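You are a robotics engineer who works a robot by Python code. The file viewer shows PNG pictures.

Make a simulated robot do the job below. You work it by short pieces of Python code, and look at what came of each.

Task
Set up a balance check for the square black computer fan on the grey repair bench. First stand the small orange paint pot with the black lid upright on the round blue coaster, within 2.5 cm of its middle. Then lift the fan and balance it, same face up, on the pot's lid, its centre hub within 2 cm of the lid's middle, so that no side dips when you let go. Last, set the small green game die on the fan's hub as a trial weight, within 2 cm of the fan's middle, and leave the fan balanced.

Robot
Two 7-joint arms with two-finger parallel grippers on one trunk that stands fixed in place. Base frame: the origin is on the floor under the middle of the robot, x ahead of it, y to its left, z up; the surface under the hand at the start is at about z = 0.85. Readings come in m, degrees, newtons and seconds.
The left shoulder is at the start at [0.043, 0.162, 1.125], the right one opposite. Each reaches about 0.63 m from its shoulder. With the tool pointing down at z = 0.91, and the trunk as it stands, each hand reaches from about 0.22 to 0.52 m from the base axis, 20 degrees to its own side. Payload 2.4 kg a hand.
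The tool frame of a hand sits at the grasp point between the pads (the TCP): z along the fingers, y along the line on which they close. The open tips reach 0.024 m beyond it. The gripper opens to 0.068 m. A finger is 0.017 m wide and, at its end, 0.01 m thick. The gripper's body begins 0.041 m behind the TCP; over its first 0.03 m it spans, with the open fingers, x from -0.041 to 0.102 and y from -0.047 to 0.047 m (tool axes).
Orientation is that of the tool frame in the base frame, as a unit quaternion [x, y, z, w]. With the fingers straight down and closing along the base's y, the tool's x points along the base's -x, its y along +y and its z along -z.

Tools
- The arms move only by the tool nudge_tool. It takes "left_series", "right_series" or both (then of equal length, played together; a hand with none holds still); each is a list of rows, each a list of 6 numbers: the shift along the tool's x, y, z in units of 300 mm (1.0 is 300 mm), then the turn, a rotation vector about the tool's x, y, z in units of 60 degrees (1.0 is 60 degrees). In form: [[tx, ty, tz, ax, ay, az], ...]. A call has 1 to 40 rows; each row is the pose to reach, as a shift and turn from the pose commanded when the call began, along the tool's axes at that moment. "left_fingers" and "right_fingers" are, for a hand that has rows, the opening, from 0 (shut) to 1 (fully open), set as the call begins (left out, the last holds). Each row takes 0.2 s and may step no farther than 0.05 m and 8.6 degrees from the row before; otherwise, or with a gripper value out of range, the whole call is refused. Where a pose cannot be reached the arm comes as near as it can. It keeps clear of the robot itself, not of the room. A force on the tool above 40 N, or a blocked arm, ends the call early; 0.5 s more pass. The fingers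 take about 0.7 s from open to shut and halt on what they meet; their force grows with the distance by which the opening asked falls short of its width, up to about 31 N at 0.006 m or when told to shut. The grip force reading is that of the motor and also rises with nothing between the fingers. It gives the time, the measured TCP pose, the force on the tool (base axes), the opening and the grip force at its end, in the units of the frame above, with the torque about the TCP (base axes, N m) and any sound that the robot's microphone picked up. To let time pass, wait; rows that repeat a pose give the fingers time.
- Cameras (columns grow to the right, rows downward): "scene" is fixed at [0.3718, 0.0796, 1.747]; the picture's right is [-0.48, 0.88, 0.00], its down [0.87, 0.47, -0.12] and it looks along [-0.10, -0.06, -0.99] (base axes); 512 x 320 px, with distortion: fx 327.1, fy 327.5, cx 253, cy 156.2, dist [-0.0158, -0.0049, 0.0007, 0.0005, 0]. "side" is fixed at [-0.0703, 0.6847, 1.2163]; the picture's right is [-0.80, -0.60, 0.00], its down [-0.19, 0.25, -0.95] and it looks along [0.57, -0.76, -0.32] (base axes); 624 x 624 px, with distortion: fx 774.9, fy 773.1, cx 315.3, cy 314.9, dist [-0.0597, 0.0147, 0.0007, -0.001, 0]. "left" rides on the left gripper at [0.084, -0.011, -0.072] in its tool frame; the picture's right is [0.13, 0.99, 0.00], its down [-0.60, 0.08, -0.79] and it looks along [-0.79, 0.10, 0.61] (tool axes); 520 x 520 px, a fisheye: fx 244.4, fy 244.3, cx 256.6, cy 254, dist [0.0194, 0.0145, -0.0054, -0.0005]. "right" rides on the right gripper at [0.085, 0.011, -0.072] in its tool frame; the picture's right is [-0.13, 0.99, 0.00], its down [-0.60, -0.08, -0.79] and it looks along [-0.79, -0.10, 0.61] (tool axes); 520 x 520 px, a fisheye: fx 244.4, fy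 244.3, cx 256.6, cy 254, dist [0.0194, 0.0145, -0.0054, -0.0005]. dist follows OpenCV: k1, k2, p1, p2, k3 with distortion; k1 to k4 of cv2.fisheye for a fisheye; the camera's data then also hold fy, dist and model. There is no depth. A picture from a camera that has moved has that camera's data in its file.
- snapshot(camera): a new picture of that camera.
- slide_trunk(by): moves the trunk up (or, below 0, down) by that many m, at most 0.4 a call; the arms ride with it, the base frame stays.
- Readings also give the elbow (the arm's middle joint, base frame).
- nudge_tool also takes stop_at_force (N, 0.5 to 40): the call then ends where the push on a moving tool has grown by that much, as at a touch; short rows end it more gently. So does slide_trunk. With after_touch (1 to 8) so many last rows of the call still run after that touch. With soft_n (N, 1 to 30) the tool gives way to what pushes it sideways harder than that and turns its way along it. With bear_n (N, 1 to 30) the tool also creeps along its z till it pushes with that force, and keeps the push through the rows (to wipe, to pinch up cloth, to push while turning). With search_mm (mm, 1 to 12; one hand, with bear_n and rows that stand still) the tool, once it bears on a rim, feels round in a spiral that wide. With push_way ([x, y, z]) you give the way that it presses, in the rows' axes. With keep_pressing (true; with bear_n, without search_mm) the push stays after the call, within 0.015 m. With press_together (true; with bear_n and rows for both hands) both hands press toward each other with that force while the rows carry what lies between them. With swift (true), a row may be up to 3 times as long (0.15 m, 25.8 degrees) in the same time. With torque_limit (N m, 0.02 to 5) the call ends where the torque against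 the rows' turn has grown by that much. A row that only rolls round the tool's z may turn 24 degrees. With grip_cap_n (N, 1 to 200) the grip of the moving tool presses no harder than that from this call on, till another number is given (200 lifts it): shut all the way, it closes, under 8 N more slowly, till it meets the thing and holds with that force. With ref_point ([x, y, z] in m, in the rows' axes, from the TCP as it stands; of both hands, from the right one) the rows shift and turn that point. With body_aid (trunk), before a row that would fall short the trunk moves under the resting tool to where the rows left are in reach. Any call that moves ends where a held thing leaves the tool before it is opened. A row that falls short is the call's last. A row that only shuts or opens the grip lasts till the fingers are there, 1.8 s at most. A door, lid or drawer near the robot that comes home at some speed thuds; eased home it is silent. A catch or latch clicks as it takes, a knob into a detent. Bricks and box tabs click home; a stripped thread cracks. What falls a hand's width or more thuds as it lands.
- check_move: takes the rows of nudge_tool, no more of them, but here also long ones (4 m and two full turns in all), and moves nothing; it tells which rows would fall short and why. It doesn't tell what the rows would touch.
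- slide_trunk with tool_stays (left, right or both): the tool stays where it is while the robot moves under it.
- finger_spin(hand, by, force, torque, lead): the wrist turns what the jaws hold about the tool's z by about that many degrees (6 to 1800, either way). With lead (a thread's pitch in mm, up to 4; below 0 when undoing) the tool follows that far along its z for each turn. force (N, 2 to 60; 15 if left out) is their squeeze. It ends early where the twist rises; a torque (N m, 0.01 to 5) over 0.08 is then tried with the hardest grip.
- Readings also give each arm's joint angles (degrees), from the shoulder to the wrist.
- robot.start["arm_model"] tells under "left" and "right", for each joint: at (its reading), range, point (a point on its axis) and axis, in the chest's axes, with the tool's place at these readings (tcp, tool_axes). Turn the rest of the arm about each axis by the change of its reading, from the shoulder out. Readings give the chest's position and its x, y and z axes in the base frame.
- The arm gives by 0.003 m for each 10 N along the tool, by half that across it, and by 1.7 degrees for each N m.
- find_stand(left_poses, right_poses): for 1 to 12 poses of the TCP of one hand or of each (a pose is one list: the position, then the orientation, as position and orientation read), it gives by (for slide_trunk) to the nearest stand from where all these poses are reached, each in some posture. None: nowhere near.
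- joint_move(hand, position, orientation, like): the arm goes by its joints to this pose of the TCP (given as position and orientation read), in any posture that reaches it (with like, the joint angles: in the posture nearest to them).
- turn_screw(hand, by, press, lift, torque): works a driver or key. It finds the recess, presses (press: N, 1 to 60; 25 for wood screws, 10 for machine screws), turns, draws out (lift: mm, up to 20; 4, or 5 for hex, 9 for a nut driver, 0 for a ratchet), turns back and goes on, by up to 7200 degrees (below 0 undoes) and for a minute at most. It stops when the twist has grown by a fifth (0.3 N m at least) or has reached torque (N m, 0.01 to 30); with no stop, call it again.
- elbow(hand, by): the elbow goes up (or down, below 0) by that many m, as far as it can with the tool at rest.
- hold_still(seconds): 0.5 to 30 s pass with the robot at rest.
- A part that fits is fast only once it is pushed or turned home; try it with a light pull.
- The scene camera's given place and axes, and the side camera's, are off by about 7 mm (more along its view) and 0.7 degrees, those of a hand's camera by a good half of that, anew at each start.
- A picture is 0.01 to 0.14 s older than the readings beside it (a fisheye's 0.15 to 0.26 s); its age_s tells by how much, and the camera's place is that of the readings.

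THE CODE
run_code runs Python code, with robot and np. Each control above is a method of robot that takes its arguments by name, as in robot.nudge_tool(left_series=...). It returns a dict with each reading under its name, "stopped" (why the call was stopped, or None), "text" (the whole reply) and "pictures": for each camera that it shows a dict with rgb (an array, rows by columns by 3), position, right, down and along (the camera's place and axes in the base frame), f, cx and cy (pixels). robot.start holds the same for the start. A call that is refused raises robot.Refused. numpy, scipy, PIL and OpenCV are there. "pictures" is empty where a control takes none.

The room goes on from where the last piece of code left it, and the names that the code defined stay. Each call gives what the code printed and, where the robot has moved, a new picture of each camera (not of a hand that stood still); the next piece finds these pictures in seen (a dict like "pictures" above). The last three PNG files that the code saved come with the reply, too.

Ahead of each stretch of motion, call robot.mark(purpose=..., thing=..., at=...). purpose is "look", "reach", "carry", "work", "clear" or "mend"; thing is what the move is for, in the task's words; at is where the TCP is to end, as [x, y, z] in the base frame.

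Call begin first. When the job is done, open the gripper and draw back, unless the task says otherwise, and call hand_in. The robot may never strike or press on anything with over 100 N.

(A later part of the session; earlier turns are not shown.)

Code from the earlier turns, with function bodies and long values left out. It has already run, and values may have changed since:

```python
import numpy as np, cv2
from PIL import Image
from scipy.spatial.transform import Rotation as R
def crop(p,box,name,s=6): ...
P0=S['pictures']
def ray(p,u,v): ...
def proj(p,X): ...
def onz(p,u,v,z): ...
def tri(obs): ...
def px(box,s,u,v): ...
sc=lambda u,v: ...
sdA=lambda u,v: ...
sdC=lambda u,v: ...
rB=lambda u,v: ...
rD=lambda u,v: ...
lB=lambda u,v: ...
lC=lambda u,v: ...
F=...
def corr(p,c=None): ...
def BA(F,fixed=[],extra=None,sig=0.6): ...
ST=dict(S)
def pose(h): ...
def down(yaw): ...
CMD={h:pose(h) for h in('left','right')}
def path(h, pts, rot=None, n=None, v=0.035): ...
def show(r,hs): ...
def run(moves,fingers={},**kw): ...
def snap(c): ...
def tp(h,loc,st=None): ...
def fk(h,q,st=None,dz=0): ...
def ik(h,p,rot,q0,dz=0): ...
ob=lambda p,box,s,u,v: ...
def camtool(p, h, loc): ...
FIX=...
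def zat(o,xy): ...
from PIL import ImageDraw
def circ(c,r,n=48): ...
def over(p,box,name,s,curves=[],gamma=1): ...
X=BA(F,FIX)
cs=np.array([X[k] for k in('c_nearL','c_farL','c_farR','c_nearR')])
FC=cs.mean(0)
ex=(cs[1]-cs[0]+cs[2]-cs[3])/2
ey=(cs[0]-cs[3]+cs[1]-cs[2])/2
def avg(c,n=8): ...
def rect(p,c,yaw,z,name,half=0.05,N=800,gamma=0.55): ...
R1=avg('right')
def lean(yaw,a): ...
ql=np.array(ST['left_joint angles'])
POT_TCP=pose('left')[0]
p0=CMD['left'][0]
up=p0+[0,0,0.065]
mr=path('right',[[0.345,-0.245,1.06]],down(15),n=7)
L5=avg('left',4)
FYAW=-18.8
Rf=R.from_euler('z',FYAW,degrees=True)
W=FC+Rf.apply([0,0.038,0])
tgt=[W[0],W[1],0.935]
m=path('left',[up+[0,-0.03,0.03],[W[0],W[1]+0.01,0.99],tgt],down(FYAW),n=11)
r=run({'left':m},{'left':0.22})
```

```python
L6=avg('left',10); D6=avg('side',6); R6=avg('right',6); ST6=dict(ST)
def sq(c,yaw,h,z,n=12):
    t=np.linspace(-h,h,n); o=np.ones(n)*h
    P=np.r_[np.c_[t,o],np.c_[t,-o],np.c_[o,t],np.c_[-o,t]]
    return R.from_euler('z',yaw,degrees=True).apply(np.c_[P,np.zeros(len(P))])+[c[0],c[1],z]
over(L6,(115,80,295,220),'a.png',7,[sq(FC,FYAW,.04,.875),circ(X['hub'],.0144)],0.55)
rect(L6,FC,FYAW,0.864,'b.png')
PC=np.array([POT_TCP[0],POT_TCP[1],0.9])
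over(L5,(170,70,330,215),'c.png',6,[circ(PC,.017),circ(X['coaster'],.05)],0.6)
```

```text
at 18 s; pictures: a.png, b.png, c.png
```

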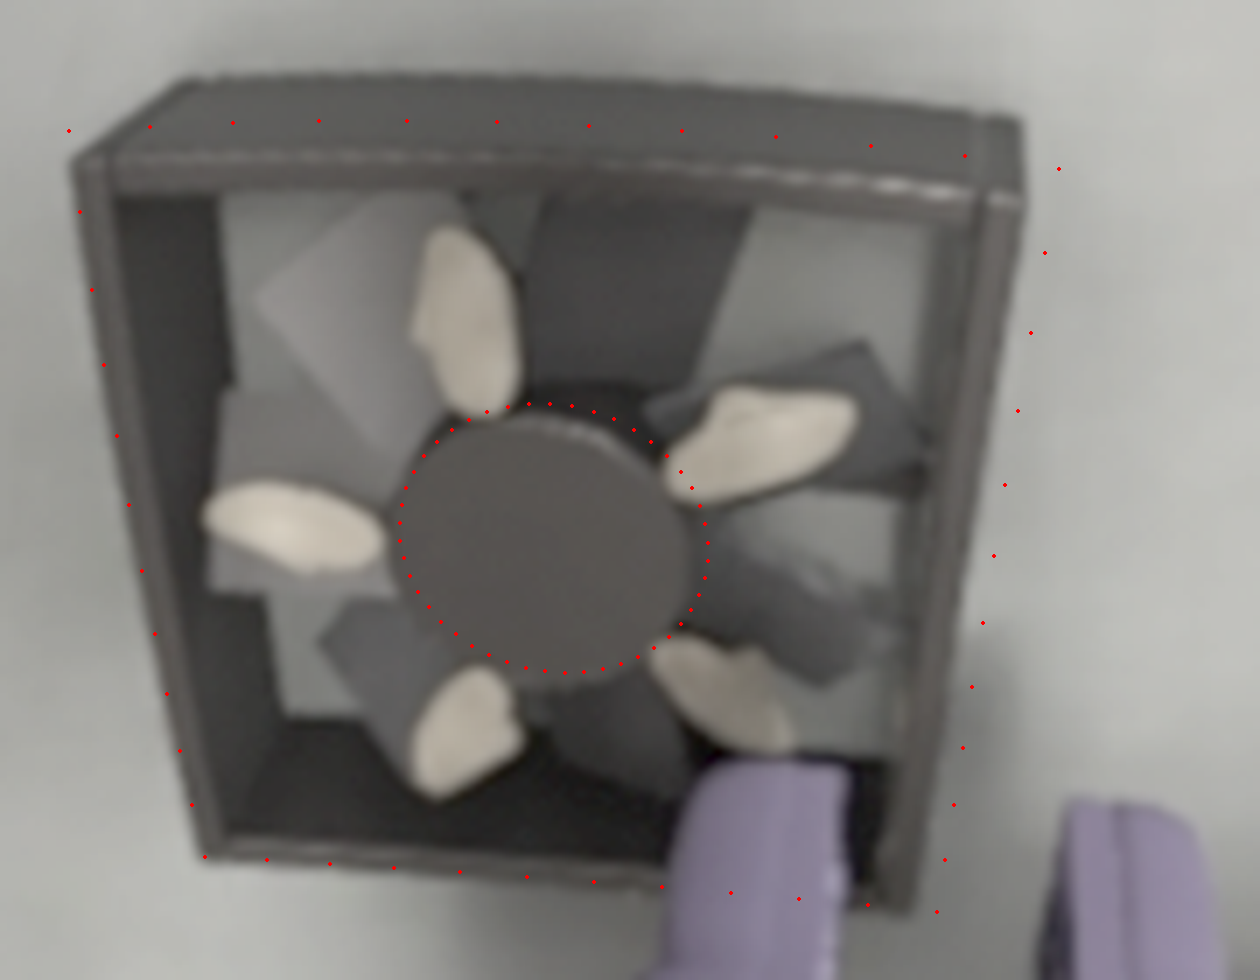

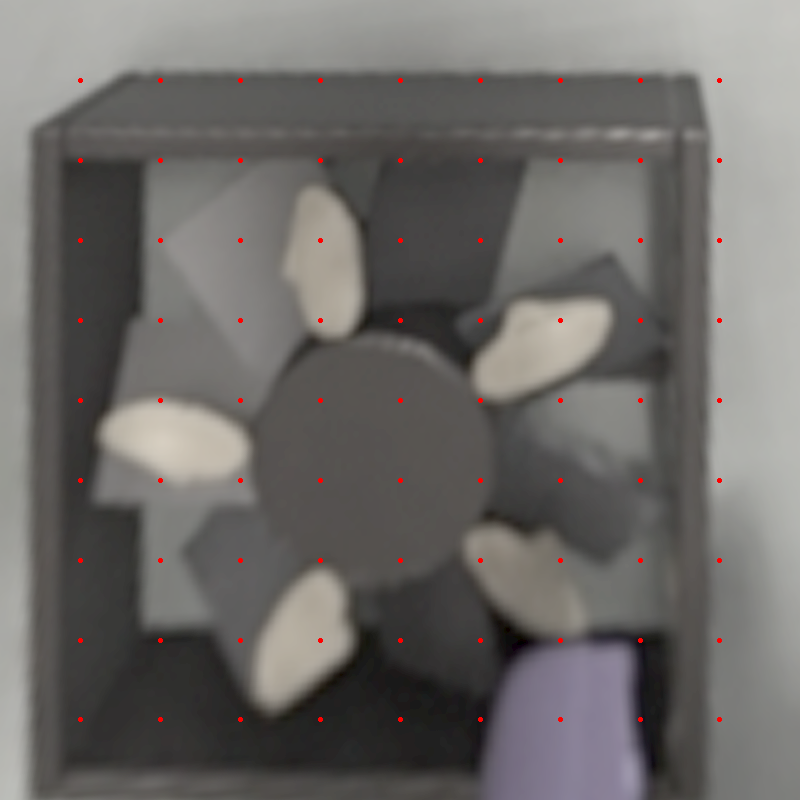

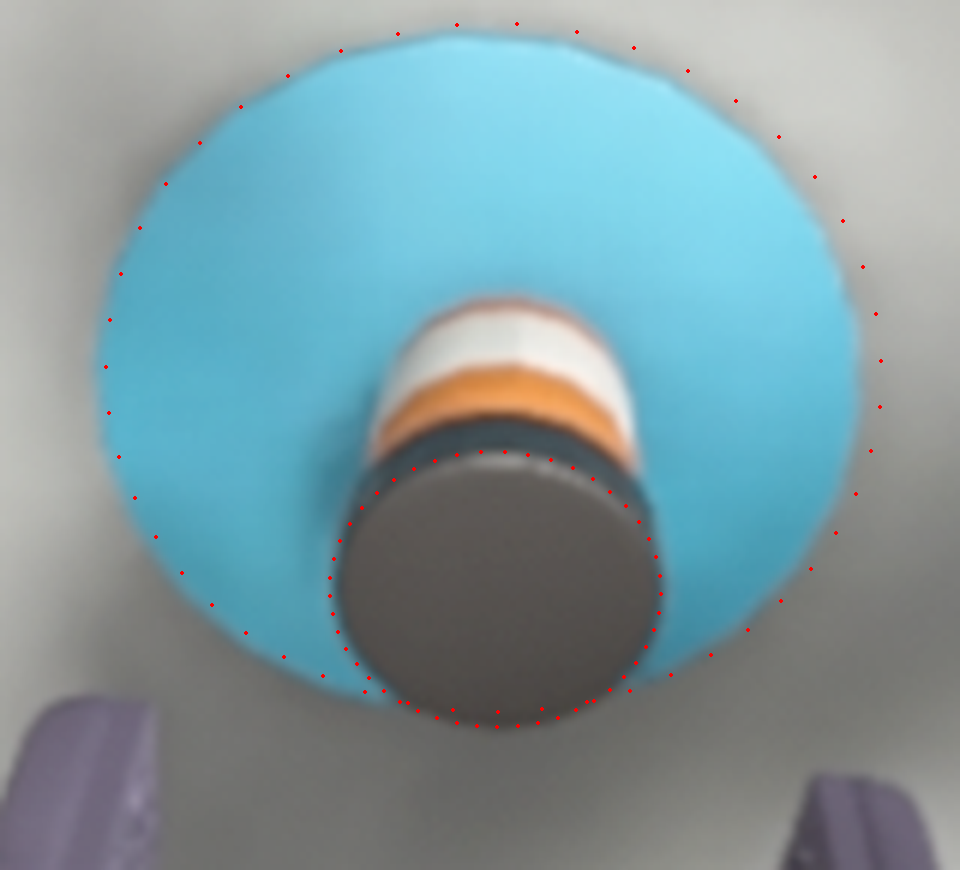

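```python
o6=lambda u,v:ob(L6,(115,80),7,u,v)
F['c_nearL'].append(o6(1025,197));F['c_nearR'].append(o6(68,158));F['c_farR'].append(o6(198,866));F['c_farL'].append(o6(914,915))
F['hub'].append(o6(541,556));F['d1'].append(o6(724,696));F['d2'].append(o6(760,447));F['d3'].append(o6(470,325));F['d4'].append(o6(295,526));F['d5'].append(o6(462,733))
F['b_nearL']=[sdA(546,582),o6(1020,116)];F['b_nearR']=[sdA(868,474),o6(182,80)]
F['lid2']=[ob(L5,(170,70),6,497,596),(D6,284,434.5)]
def extra(X,C):
    z=np.array([X[k][2] for k in('c_nearL','c_farL','c_farR','c_nearR')])
    return np.r_[(z-z.mean())/.0003,(X['b_nearL']-X['c_nearL'])[:2]/.0003,(X['b_nearR']-X['c_nearR'])[:2]/.0003]
X=BA(F,FIX,extra)
cs=np.array([X[k] for k in('c_nearL','c_farL','c_farR','c_nearR')])
cs6=np.array([onz(corr(L6),*F[k][-1][1:],cs[:,2].mean()) for k in('c_nearL','c_farL','c_farR','c_nearR')])
for c_ in(cs,cs6):
    ex=(c_[1]-c_[0]+c_[2]-c_[3])/2; ey=(c_[0]-c_[3]+c_[1]-c_[2])/2
    print(c_.mean(0),np.linalg.norm(ex),np.linalg.norm(ey),np.degrees(np.arctan2(ex[1],ex[0])),np.degrees(np.arctan2(ey[1],ey[0]))-90)
over(D6,(250,415,320,500),'a.png',10,[circ(X['lid2'],.017)],0.5)
over(D6,(350,310,480,425),'b.png',8,[cs,[tp('left',[a*.0085,b,.024]) for a in(-1,1) for b in(-.0075,.0075,.0175)]],0.5)
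over(R6,(390,80,515,200),'c.png',8,[cs],0.5)
```

```text
hub [ 0.3245 -0.0209  0.8719] [0.0008 0.0007 0.0011] [0.4, 0.2, 0.1, 0.4, 0.2]
die [ 0.4642 -0.0649  0.8651] [0.0012 0.0011 0.0013] [0.5, 0.1, 0.3, 0.1]
lid [0.4704 0.2044 0.8959] [0.0009 0.0005 0.0008] [0.4, 0.5, 0.3, 0.9, 1.0, 1.1]
coaster [0.3211 0.2104 0.852 ] [0.0009 0.0007 0.001 ] [0.3, 0.7, 0.4, 0.9]
c_nearL [0.2992 0.029  0.8738] [0.0006 0.0005 0.0009] [0.4, 0.1, 0.2, 1.1, 0.2]
c_farL [0.3744 0.0037 0.8738] [0.0009 0.0006 0.0009] [0.3, 0.4, 0.2, 0.1]
c_farR [ 0.3497 -0.0718  0.8738] [0.0008 0.0008 0.0009] [0.6, 0.1, 0.3, 0.5, 0.5]
c_nearR [ 0.2739 -0.046   0.8738] [0.0006 0.0007 0.0009] [0.5, 0.2, 1.1, 0.1]
d1 [ 0.3446 -0.0089  0.8707] [0.0008 0.0007 0.001 ] [0.1, 0.3, 0.3, 0.3, 0.2]
d2 [0.3184 0.0021 0.8712] [0.0007 0.0006 0.0011] [0.2, 0.5, 0.3, 0.1, 0.3]
d3 [ 0.3006 -0.0192  0.871 ] [0.0007 0.0007 0.0011] [0.2, 0.2, 0.3, 0.5, 0.2]
d4 [ 0.3153 -0.0432  0.8709] [0.0008 0.0008 0.0012] [0.1, 0.1, 0.3, 0.2]
d5 [ 0.3426 -0.0365  0.871 ] [0.0008 0.0008 0.0011] [0.2, 0.2, 0.1, 0.2, 0.2]
b_nearL [0.2992 0.0289 0.8497] [0.0006 0.0005 0.0011] [0.4, 0.2]
b_nearR [ 0.274  -0.046   0.8496] [0.0006 0.0007 0.0012] [0.2, 0.6]
lid2 [0.3204 0.2126 0.8983] [0.0008 0.0005 0.001 ] [0.2, 0.3]
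{'scene': array([-0.001 ,  0.0001, -0.0153, -0.0007, -0.0043,  0.0009]), 'side': array([ 0.0031,  0.0007,  0.0042, -0.0031, -0.0025,  0.0028]), 'left': array([ 0.0033,  0.002 , -0.0004, -0.0031,  0.0082, -0.0072]), 'right': array([-0.0039, -0.0006,  0.0084, -0.0001, -0.0008, -0.0012])}
[ 0.3243 -0.0213  0.8738] 0.07970918354958331 0.07929997195634539 -18.695814841197258 -18.376055945750252
[ 0.3243 -0.0214  0.8738] 0.07970016294685481 0.0796191288923331 -18.813810449559618 -18.352487482485827
at 18 s; pictures: a.png, b.png, c.png
```

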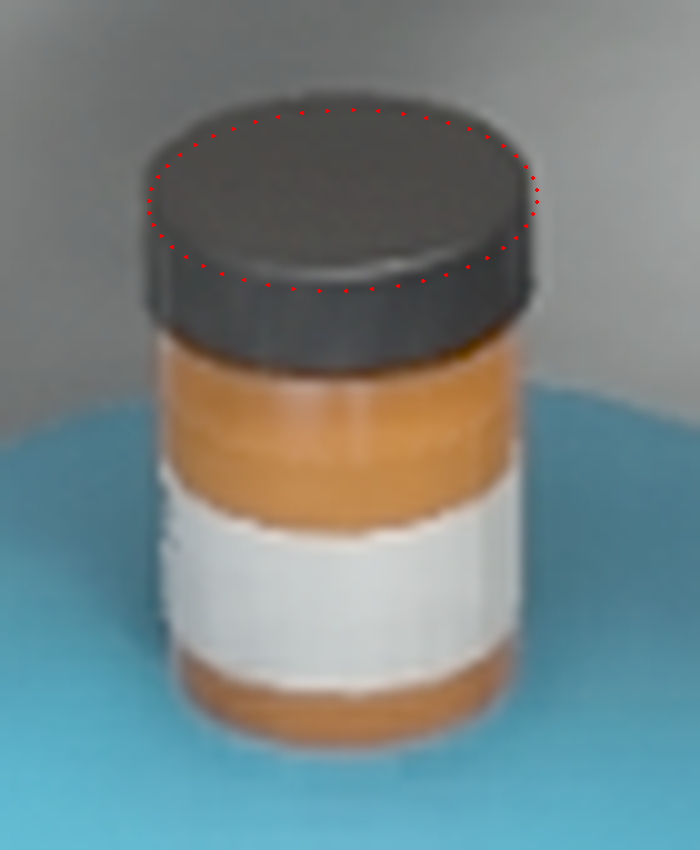

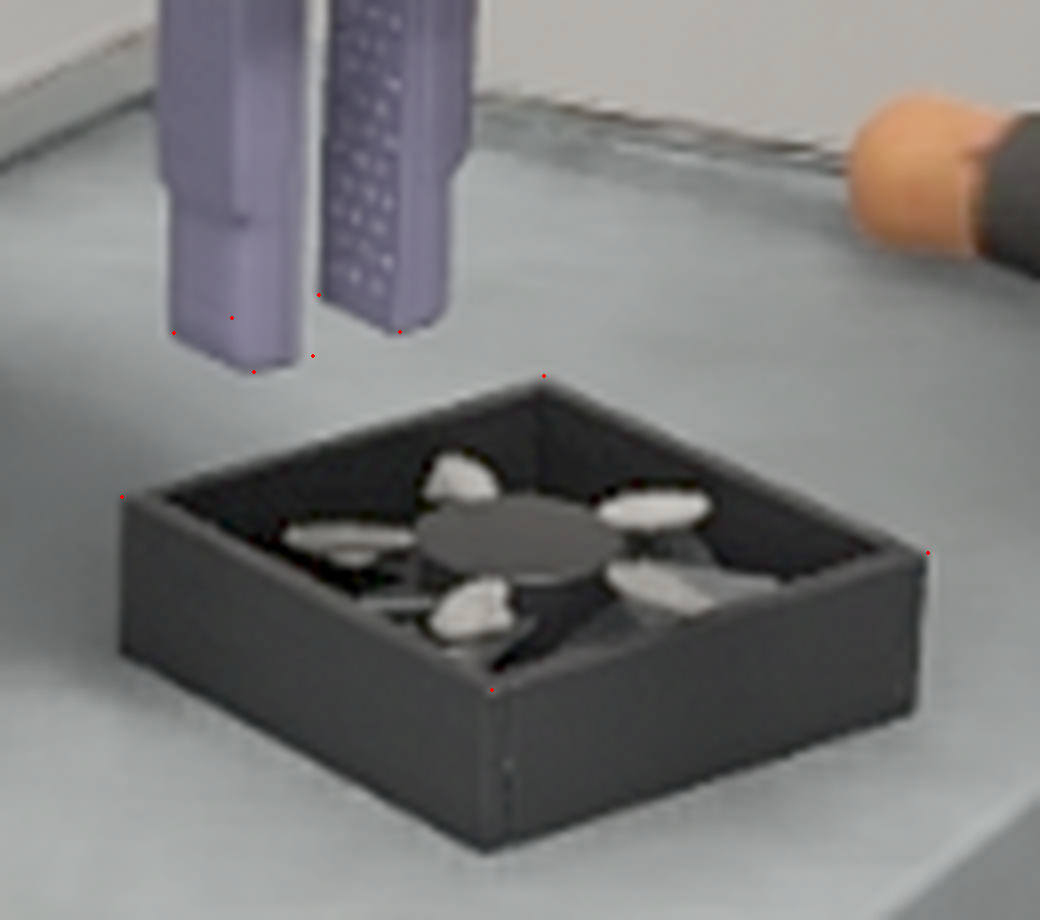

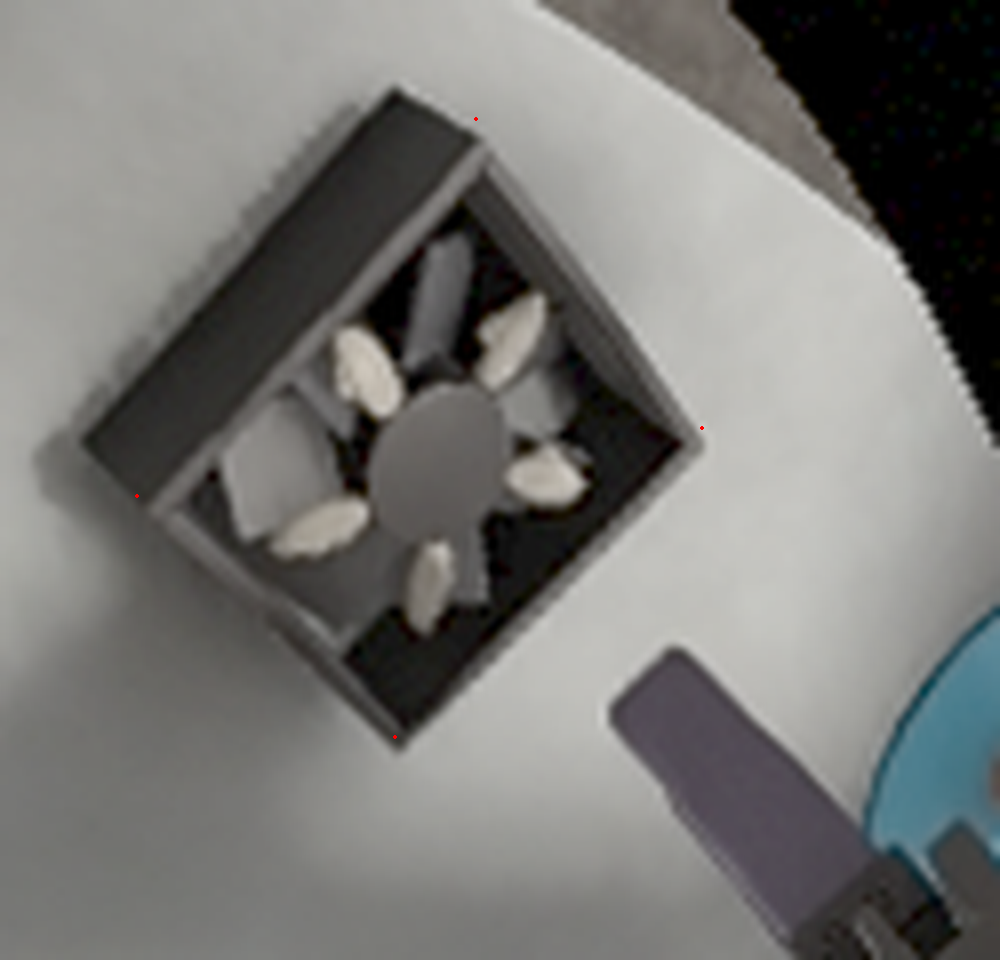

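```python
FC=cs.mean(0); FYAW=-18.6; Rf=R.from_euler('z',FYAW,degrees=True)
W=FC+Rf.apply([0.002,0.038,0]); print(W,CMD['left'][0],pose('left')[0])
err=(pose('left')[0]-CMD['left'][0])*np.array([.5,.5,.8])
tgt=np.array([W[0],W[1],0.8875])
robot.mark(purpose='reach',thing='square black computer fan',at=list(tgt))
m=path('left',[tgt-err+[0,0,0.02],tgt-err],n=8)
r=run({'left':m},stop_at_force=3)
L7=avg('left',6); D7=avg('side',4); R7=avg('right',4)
over(L7,(80,100,310,270),'a.png',5,[cs],0.55)
over(D7,(350,330,480,425),'b.png',8,[cs],0.5)
over(R7,(390,80,515,200),'c.png',8,[],0.5)
```

```text
[0.3383 0.0141 0.8738] [0.3348 0.0175 0.935 ] [0.336  0.0157 0.9365]
stopped: stopped in row 7 (left hand): the force on the tool changed by as much as was asked; the commanded pose now lies on the row's line, as far along as the tool got t 20.1
left position=[0.3392, 0.014, 0.8981] orientation=[0.161, 0.987, -0.001, 0.0] wrist_force=[0.6, -0.3, 0.7] moment=[0.0, -0.01, 0.0] finger_gap=0.015 grip_force=0.1 joint angles=[85.7, 22.3, -93.1, 101.6, 79.9, -85.0, 61.4]
at 20 s; pictures: scene, left, side, a.png, b.png, c.png
```

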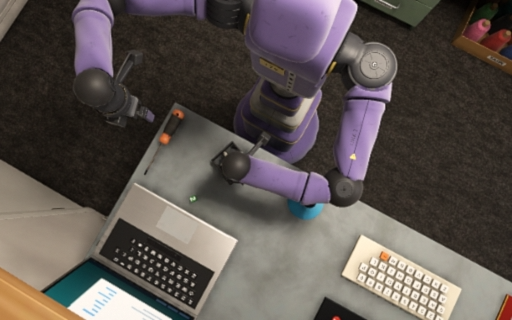

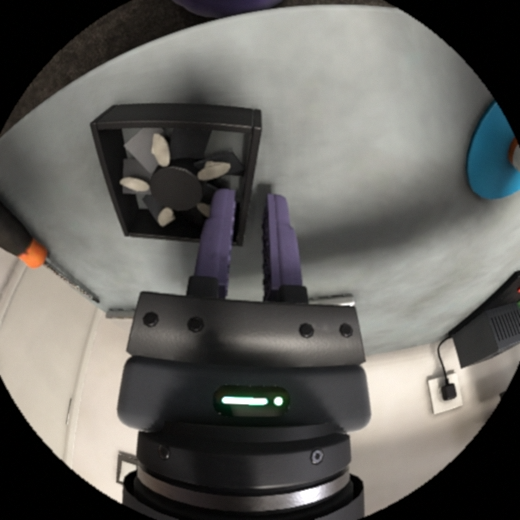

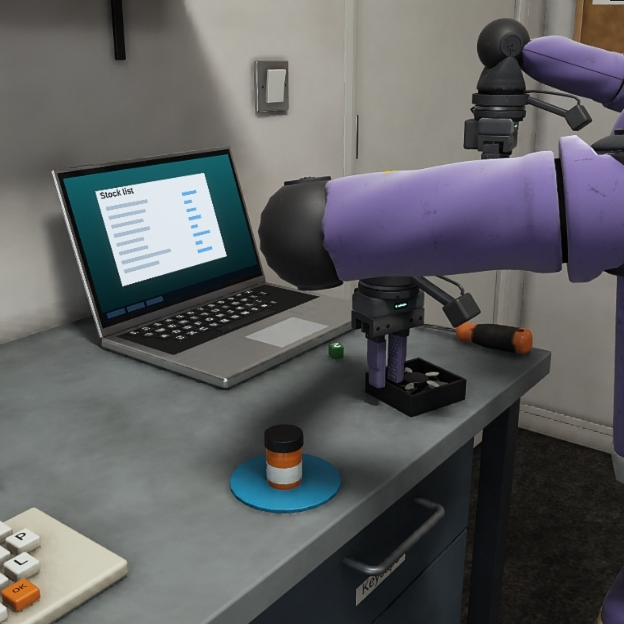

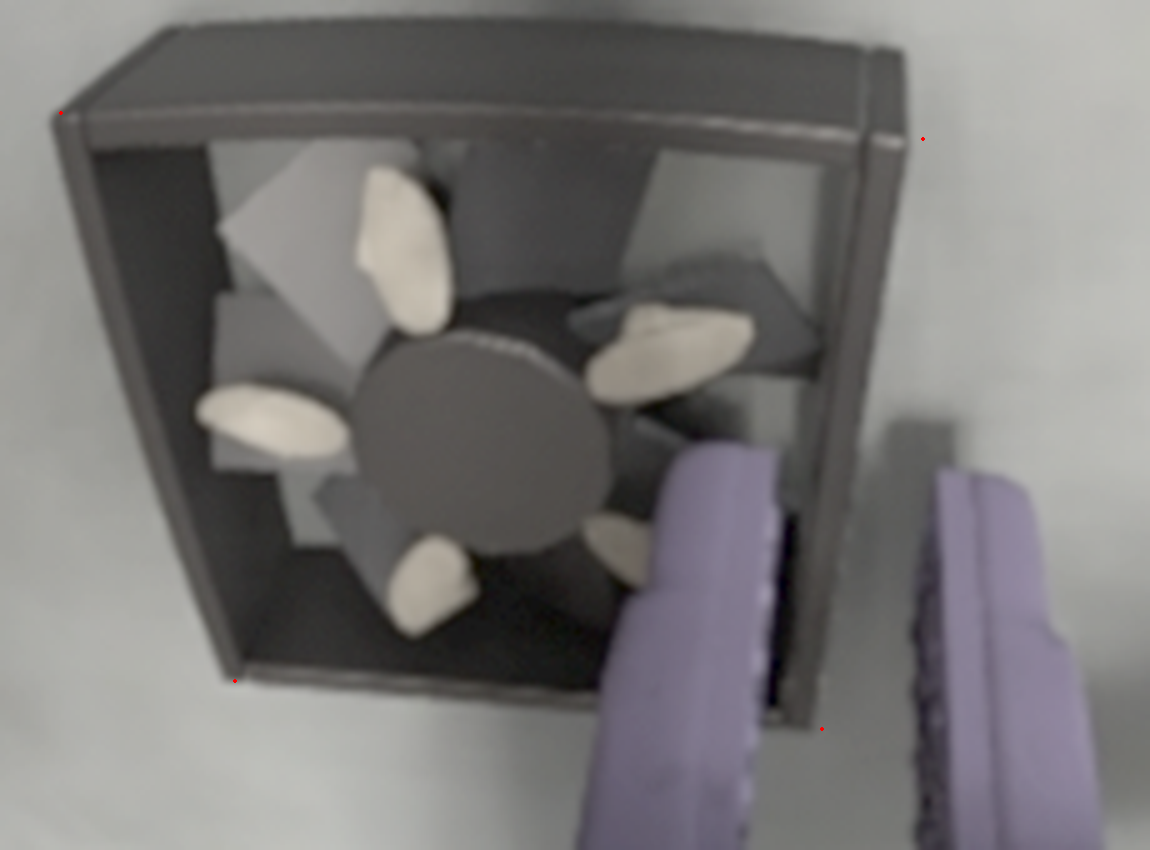

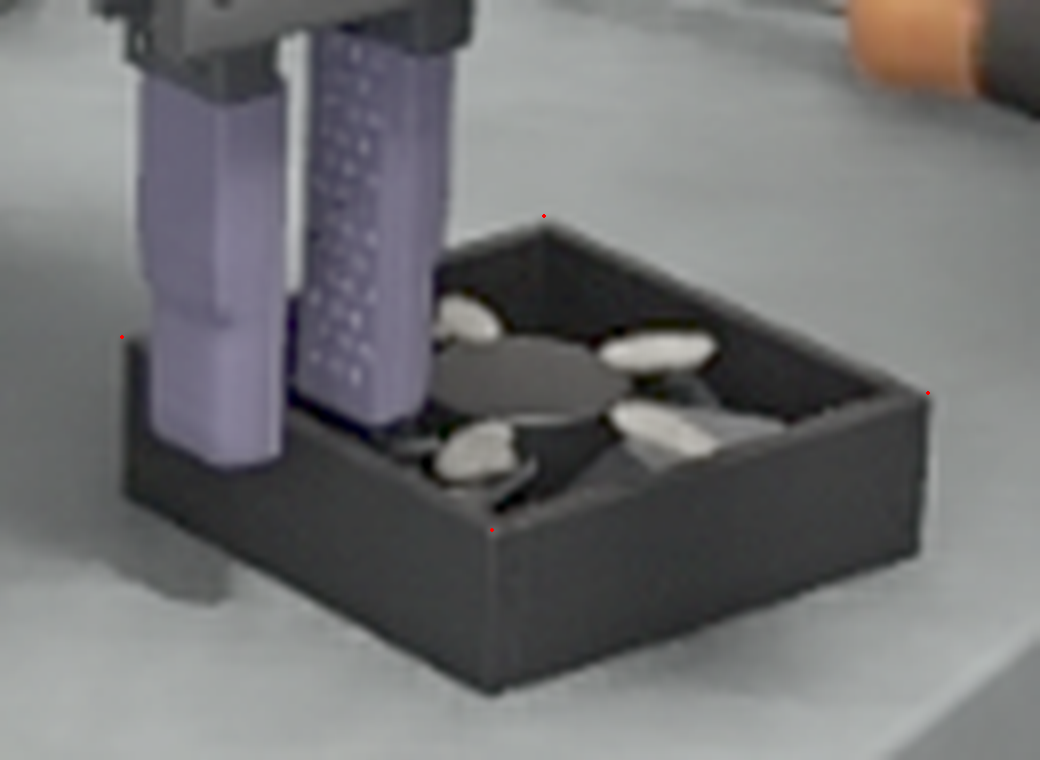

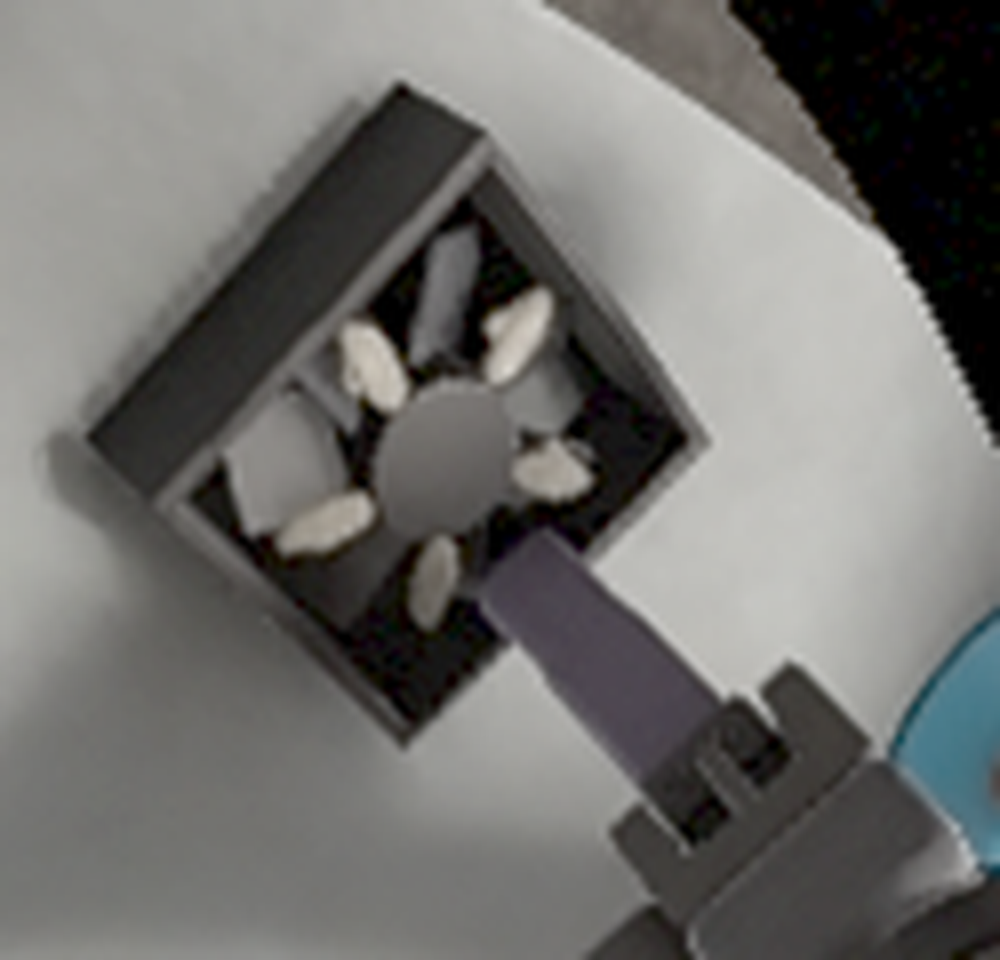

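```python
c7=np.array([onz(corr(L7),*px((80,100),5,*uv),0.8742) for uv in[(908,139),(815,730),(222,681),(50,118)]])
ex=(c7[1]-c7[0]+c7[2]-c7[3])/2; ey=(c7[0]-c7[3]+c7[1]-c7[2])/2
print(c7.mean(0),np.linalg.norm(ex),np.linalg.norm(ey),np.degrees(np.arctan2(ex[1],ex[0])),np.degrees(np.arctan2(ey[1],ey[0]))-90)
print('screwdriver',[tri([(corr(R6),*a),(corr(D6),*b)])[0] for a,b in[((306,48),(522,341)),((290,120),(464,333))]])
FC=(c7.mean(0)+cs.mean(0))/2; FYAW=-18.6; Rf=R.from_euler('z',FYAW,degrees=True); uy=Rf.apply([0,1,0]); ux=Rf.apply([1,0,0])
A=20; RL=lean(FYAW-90,A); RR=lean(FYAW+90,A)
off=0.040+0.0085*np.cos(np.radians(A))+0.024*np.sin(np.radians(A)); ZG=0.8825
pL=np.r_[(FC+uy*(off+.005))[:2],ZG]; pR=np.r_[(FC-uy*(off+.005))[:2],ZG]; print(off,pL,pR)
def ease(s): s=np.clip(s,0,1); return 3*s*s-2*s**3
def rows_from(h,ps,rs):
    p0,r0=CMD[h]
    return [list(map(float,np.r_[r0.inv().apply(p-p0)/0.3,np.degrees((r0.inv()*q).as_rotvec())/60])) for p,q in zip(ps,rs)],(np.array(ps[-1]),rs[-1])
def slerp(a,b,s): return a*R.from_rotvec((a.inv()*b).as_rotvec()*s)
def trap(s,a=0.2):
    s=np.clip(s,0,1); v=1/(1-a)
    return v*s*s/(2*a) if s<a else (1-v*(1-s)**2/(2*a) if s>1-a else v*(s-a/2))
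n=19; T=np.arange(1,n+1)/n
p0,r0=CMD['left']; psL=[];rsL=[]
for t in T:
    p=p0+(pL-p0)*ease((t-.05)/.6); p[2]=p0[2]+0.022*ease(t/.25)+(ZG-p0[2]-0.022)*ease((t-.65)/.35)
    psL.append(p); rsL.append(slerp(r0,RL,trap((t-.05)/.76)))
p0,r0=CMD['right']; psR=[];rsR=[]
for t in T:
    p=p0+(pR-p0)*ease(t/.8); p[2]=p0[2]+(ZG-p0[2])*ease(t)
    psR.append(p); rsR.append(slerp(r0,RR,ease(t/.8)))
mL=rows_from('left',psL,rsL); mR=rows_from('right',psR,rsR)
tips=np.array([[a*.0085,b,.024] for a in(-1,1) for b in(-.031,-.0205,.0205,.031)])
def clr(p,q):
    d=np.abs(Rf.inv().apply(p+q.apply(tips)-[FC[0],FC[1],.862]))-[.04,.04,.0125]; return np.linalg.norm(np.maximum(d,0),axis=1).min()
print(np.array([clr(p,q) for p,q in zip(psL,rsL)]));print(np.array([clr(p,q) for p,q in zip(psR,rsR)]))
print(np.array([p+q.apply([.102,0,-.055]) for p,q in zip(psR,rsR)])[-6:])
dP=np.r_[(X['lid2']-FC)[:2],0.05]
fut=[np.array([0,0,.07]),dP*[.5,.5,0]+[0,0,.075],dP+[0,0,.02],dP]
print(robot.check_move(left_series=rows_from('left',psL+[pL-uy*.005+d for d in fut],rsL+[RL]*4)[0],right_series=rows_from('right',psR+[pR+uy*.005+d for d in fut],rsR+[RR]*4)[0])['text'])
```

```text
[ 0.3239 -0.0225  0.8742] 0.079474887341138 0.07965618906438869 -18.813273984989628 -18.337993116086054
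screwdriver [array([ 0.2805, -0.2159,  0.8659]), array([ 0.3625, -0.2148,  0.86  ])]
0.056195870716496274 [0.3436 0.0361 0.8825] [ 0.3046 -0.0799  0.8825]
[0.0021 0.0081 0.015  0.0205 0.0221 0.0222 0.0221 0.0221 0.0226 0.0228
 0.0239 0.0255 0.0252 0.0206 0.0137 0.0067 0.005  0.005  0.005 ]
[0.2116 0.2049 0.1946 0.1815 0.1663 0.1499 0.1328 0.115  0.0971 0.0794
 0.0625 0.0468 0.0325 0.0201 0.01   0.005  0.005  0.005  0.005 ]
[[ 0.2669 -0.1907  0.9304]
 [ 0.268  -0.1886  0.9196]
 [ 0.268  -0.1885  0.9112]
 [ 0.268  -0.1885  0.9048]
 [ 0.268  -0.1885  0.9007]
 [ 0.268  -0.1885  0.8993]]
every row is in reach
at 20 s; pictures: scene, side
```

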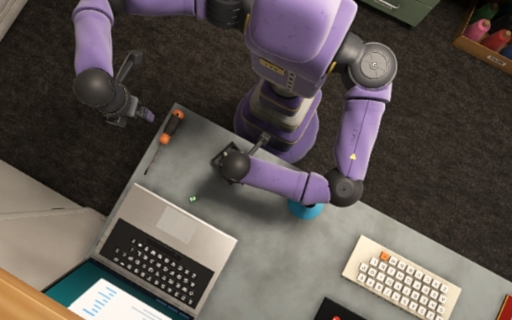

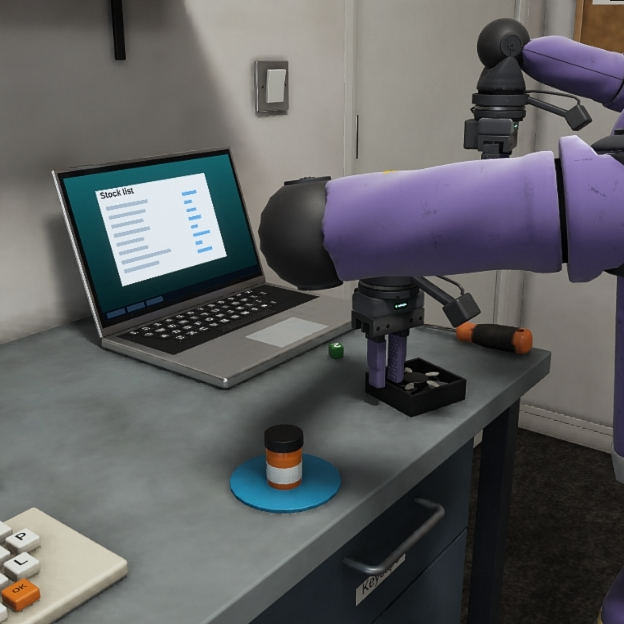

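```python
p0,r0=CMD['left']; up=p0+[0.001,0.003,0.014]
robot.mark(purpose='mend',thing='square black computer fan',at=list(up))
r=run({'left':path('left',[p0+[0,0,.01],up],n=2)})
n=17; T=np.arange(1,n+1)/n
p0,r0=CMD['left']; psL=[];rsL=[]
for t in T:
    p=p0+(pL-p0)*ease(t/.6); p[2]=p0[2]+0.004*ease(t/.25)+(ZG-p0[2]-0.004)*ease((t-.62)/.38)
    psL.append(p); rsL.append(slerp(r0,RL,trap(t/.83)))
p0,r0=CMD['right']; psR=[];rsR=[]
for t in T:
    p=p0+(pR-p0)*ease(t/.8); p[2]=p0[2]+(ZG-p0[2])*ease(t)
    psR.append(p); rsR.append(slerp(r0,RR,ease(t/.85)))
mL=rows_from('left',psL,rsL); mR=rows_from('right',psR,rsR)
print(robot.check_move(left_series=mL[0],right_series=mR[0])['text'])
robot.mark(purpose='reach',thing='square black computer fan',at=list(pL))
r=run({'left':mL,'right':mR},{'left':0.6,'right':0.6}); print(pL,pR,RL.as_quat(),RR.as_quat())
```

```text
stopped: None t 20.9
left position=[0.3397, 0.0165, 0.9135] orientation=[0.161, 0.987, -0.001, 0.0] wrist_force=[0.7, 0.6, 0.6] moment=[0.02, -0.01, 0.02] finger_gap=0.015 grip_force=0.1 joint angles=[87.4, 23.0, -91.6, 102.6, 81.8, -86.8, 61.3]
every row is in reach
stopped: None t 24.6
left position=[0.3439, 0.037, 0.8839] orientation=[0.799, 0.575, -0.142, 0.1] wrist_force=[0.6, 0.2, -0.7] moment=[0.01, -0.02, 0.03] finger_gap=0.0407 grip_force=0.0 joint angles=[78.4, 35.8, -88.1, 100.8, 89.3, -70.4, -46.1]
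right position=[0.3035, -0.0832, 0.8829] orientation=[-0.573, 0.802, 0.1, 0.136] wrist_force=[-0.2, -0.4, 0.6] moment=[0.01, -0.01, 0.03] finger_gap=0.0409 grip_force=0.0 joint angles=[81.5, 52.8, -97.6, 126.0, 70.5, -60.7, 4.7]
[0.3436 0.0361 0.8825] [ 0.3046 -0.0799  0.8825] [ 0.7997  0.5747 -0.141   0.1013] [-0.5747  0.7997  0.1013  0.141 ]
at 25 s; pictures: scene, right, left, side
```

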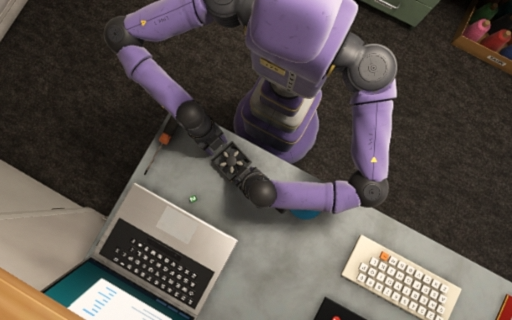

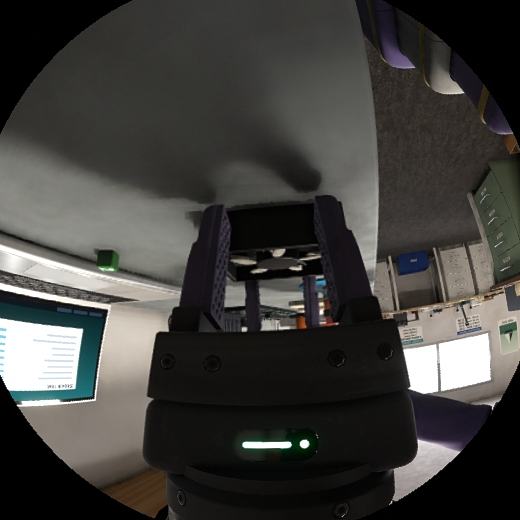

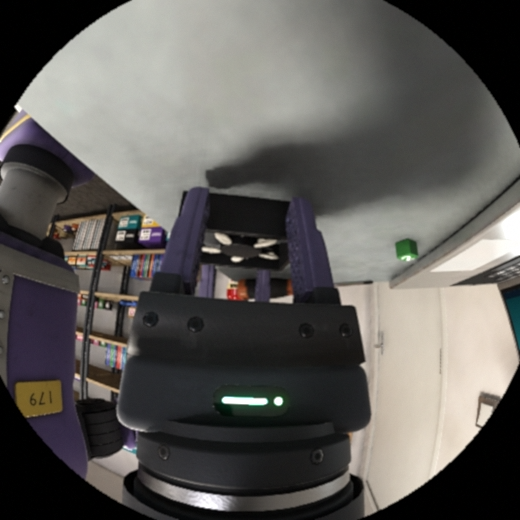

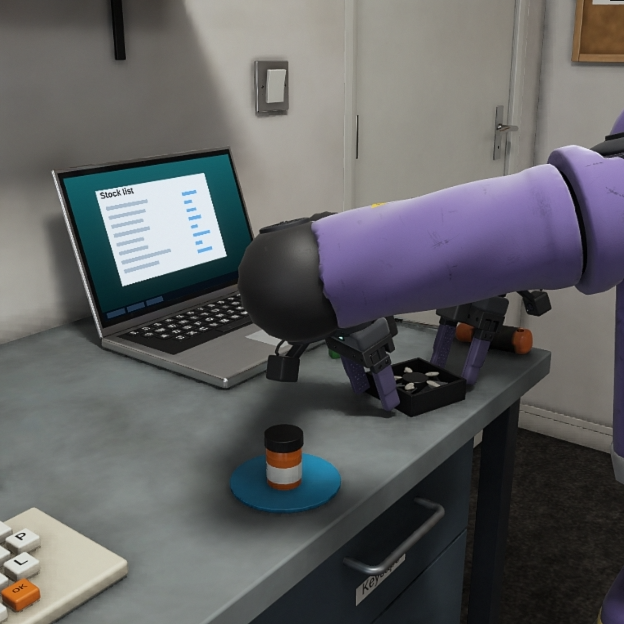

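```python
L8=avg('left',4); R8=avg('right',4)
def refp(c):
    p,q=CMD['right']; return list(map(float,q.inv().apply(np.array(c)-pose('right')[0])))
robot.mark(purpose='reach',thing='square black computer fan',at=list(pL-uy*.006))
r=run({'left':path('left',[pL-uy*.005-[0,0,.0005]],n=2),'right':path('right',[pR+uy*.007],n=2)})
r=run({'left':path('left',[CMD['left'][0]],n=6),'right':path('right',[CMD['right'][0]],n=6)},bear_n=12,press_together=True,ref_point=refp([FC[0],FC[1],.863]))
print(r['text'])
```

```text
stopped: None t 25.5
left position=[0.3431, 0.0321, 0.8859] orientation=[0.799, 0.575, -0.141, 0.101] wrist_force=[-0.4, -0.5, 0.0] moment=[0.0, 0.0, -0.01] finger_gap=0.0407 grip_force=0.1 joint angles=[78.4, 35.0, -88.2, 100.9, 88.9, -70.4, -45.2]
right position=[0.3058, -0.0755, 0.8834] orientation=[-0.573, 0.802, 0.099, 0.136] wrist_force=[-0.3, 0.5, 0.0] moment=[0.0, -0.04, -0.02] finger_gap=0.0409 grip_force=0.1 joint angles=[81.4, 51.0, -97.3, 125.2, 70.3, -61.1, 5.7]
stopped: None t 26.8
left position=[0.3414, 0.0314, 0.885] orientation=[0.799, 0.577, -0.136, 0.097] wrist_force=[4.0, 10.6, 0.2] moment=[0.19, -0.07, -0.11] finger_gap=0.0407 grip_force=0.1 joint angles=[78.5, 34.6, -88.4, 101.2, 88.3, -70.7, -44.2]
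right position=[0.3055, -0.0747, 0.8828] orientation=[-0.574, 0.802, 0.096, 0.132] wrist_force=[-3.2, -10.6, 0.0] moment=[-0.22, 0.03, 0.06] finger_gap=0.0409 grip_force=0.0 joint angles=[81.7, 50.1, -97.2, 124.8, 70.6, -62.0, 6.2]
time: 26.8
left_position: [0.3414, 0.0314, 0.885]
left_orientation: [0.799, 0.577, -0.136, 0.097]
left_wrist_force: [4.0, 10.6, 0.2]
left_mean force: [2.84, 9.27, -0.03]
left_moment: [0.19, -0.07, -0.11]
left_finger_gap: 0.0407
left_grip_force: 0.1
left_joint angles: [78.5, 34.6, -88.4, 101.2, 88.3, -70.7, -44.2]
left_elbow: [0.2436, 0.2729, 1.0706]
right_position: [0.3055, -0.0747, 0.8828]
right_orientation: [-0.574, 0.802, 0.096, 0.132]
right_wrist_force: [-3.2, -10.6, 0.0]
right_mean force: [-3.07, -9.3, -0.04]
right_moment: [-0.22, 0.03, 0.06]
right_finger_gap: 0.0409
right_grip_force: 0.0
right_joint angles: [81.7, 50.1, -97.2, 124.8, 70.6, -62.0, 6.2]
right_elbow: [0.2084, -0.3254, 1.0853]
left joints allow a turn about the tool's z of: [120.0, -210.0]
right joints allow a turn about the tool's z of: [170.0, -180.0]
trunk travel left (down, up): [-0.343, 0.506]
chest position: [0.0269, 0.0005, 1.1302]
chest axes: [[0.9955, 0.0, -0.0947], [0.0, 1.0, 0.0003], [0.0947, -0.0003, 0.9955]]
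at 27 s; pictures: scene, right, left, side
```

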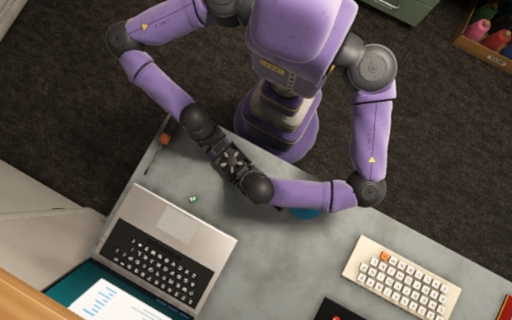

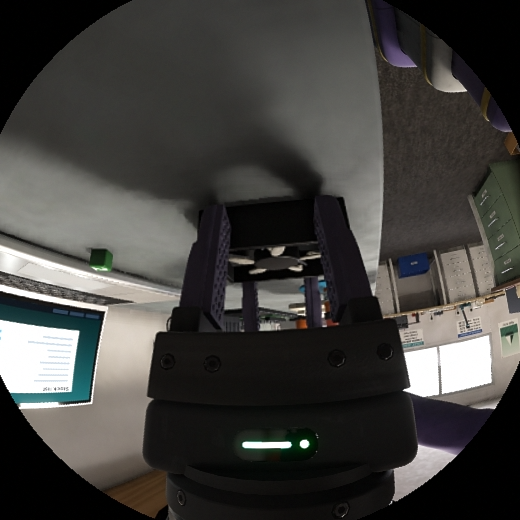

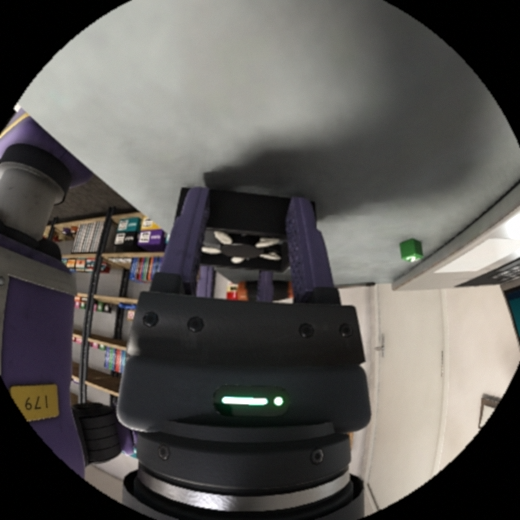

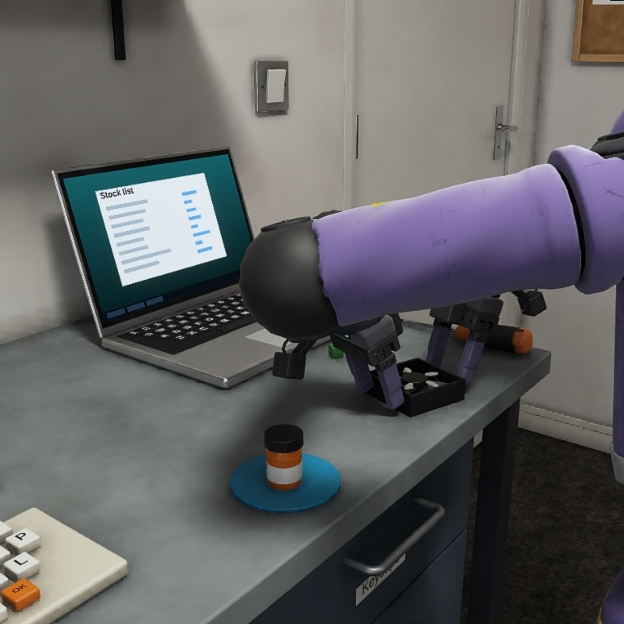

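```python
G0={h:pose(h) for h in CMD}; L9=avg('left',6); R9=avg('right',6); C9=avg('scene',6); D9=avg('side',4)
def mid(): return (pose('left')[0]+pose('right')[0])/2
M0=mid(); print(M0,FC)
def both(ds,n): return {h:path(h,[CMD[h][0]+np.array(d) for d in ds],n=n) for h in CMD}
robot.mark(purpose='carry',thing='square black computer fan',at=list(G0['left'][0]+[0,0,.03]))
r=run(both([[0,0,.03]],6),bear_n=12,press_together=True,ref_point=refp(mid()-[0,0,.02]))
L10=avg('left',6); D10=avg('side',4)
over(D10,(330,290,510,425),'a.png',6,[sq(FC+mid()-M0,FYAW,.04,.874+(mid()-M0)[2])],0.5)
```

```text
[ 0.3235 -0.0217  0.8839] [ 0.3241 -0.0219  0.874 ]
stopped: None t 28.4
left position=[0.3417, 0.0305, 0.9134] orientation=[0.801, 0.575, -0.137, 0.097] wrist_force=[3.9, 10.0, 0.5] moment=[0.22, -0.08, -0.26] finger_gap=0.0407 grip_force=0.1 joint angles=[81.8, 35.3, -86.0, 103.4, 91.4, -74.4, -42.8]
right position=[0.3056, -0.0716, 0.9127] orientation=[-0.577, 0.801, 0.097, 0.131] wrist_force=[-4.0, -11.1, -0.7] moment=[-0.25, 0.11, 0.27] finger_gap=0.0409 grip_force=0.0 joint angles=[85.5, 50.9, -94.3, 127.1, 76.0, -65.6, 6.0]
at 28 s; pictures: scene, right, left, side, a.png
```

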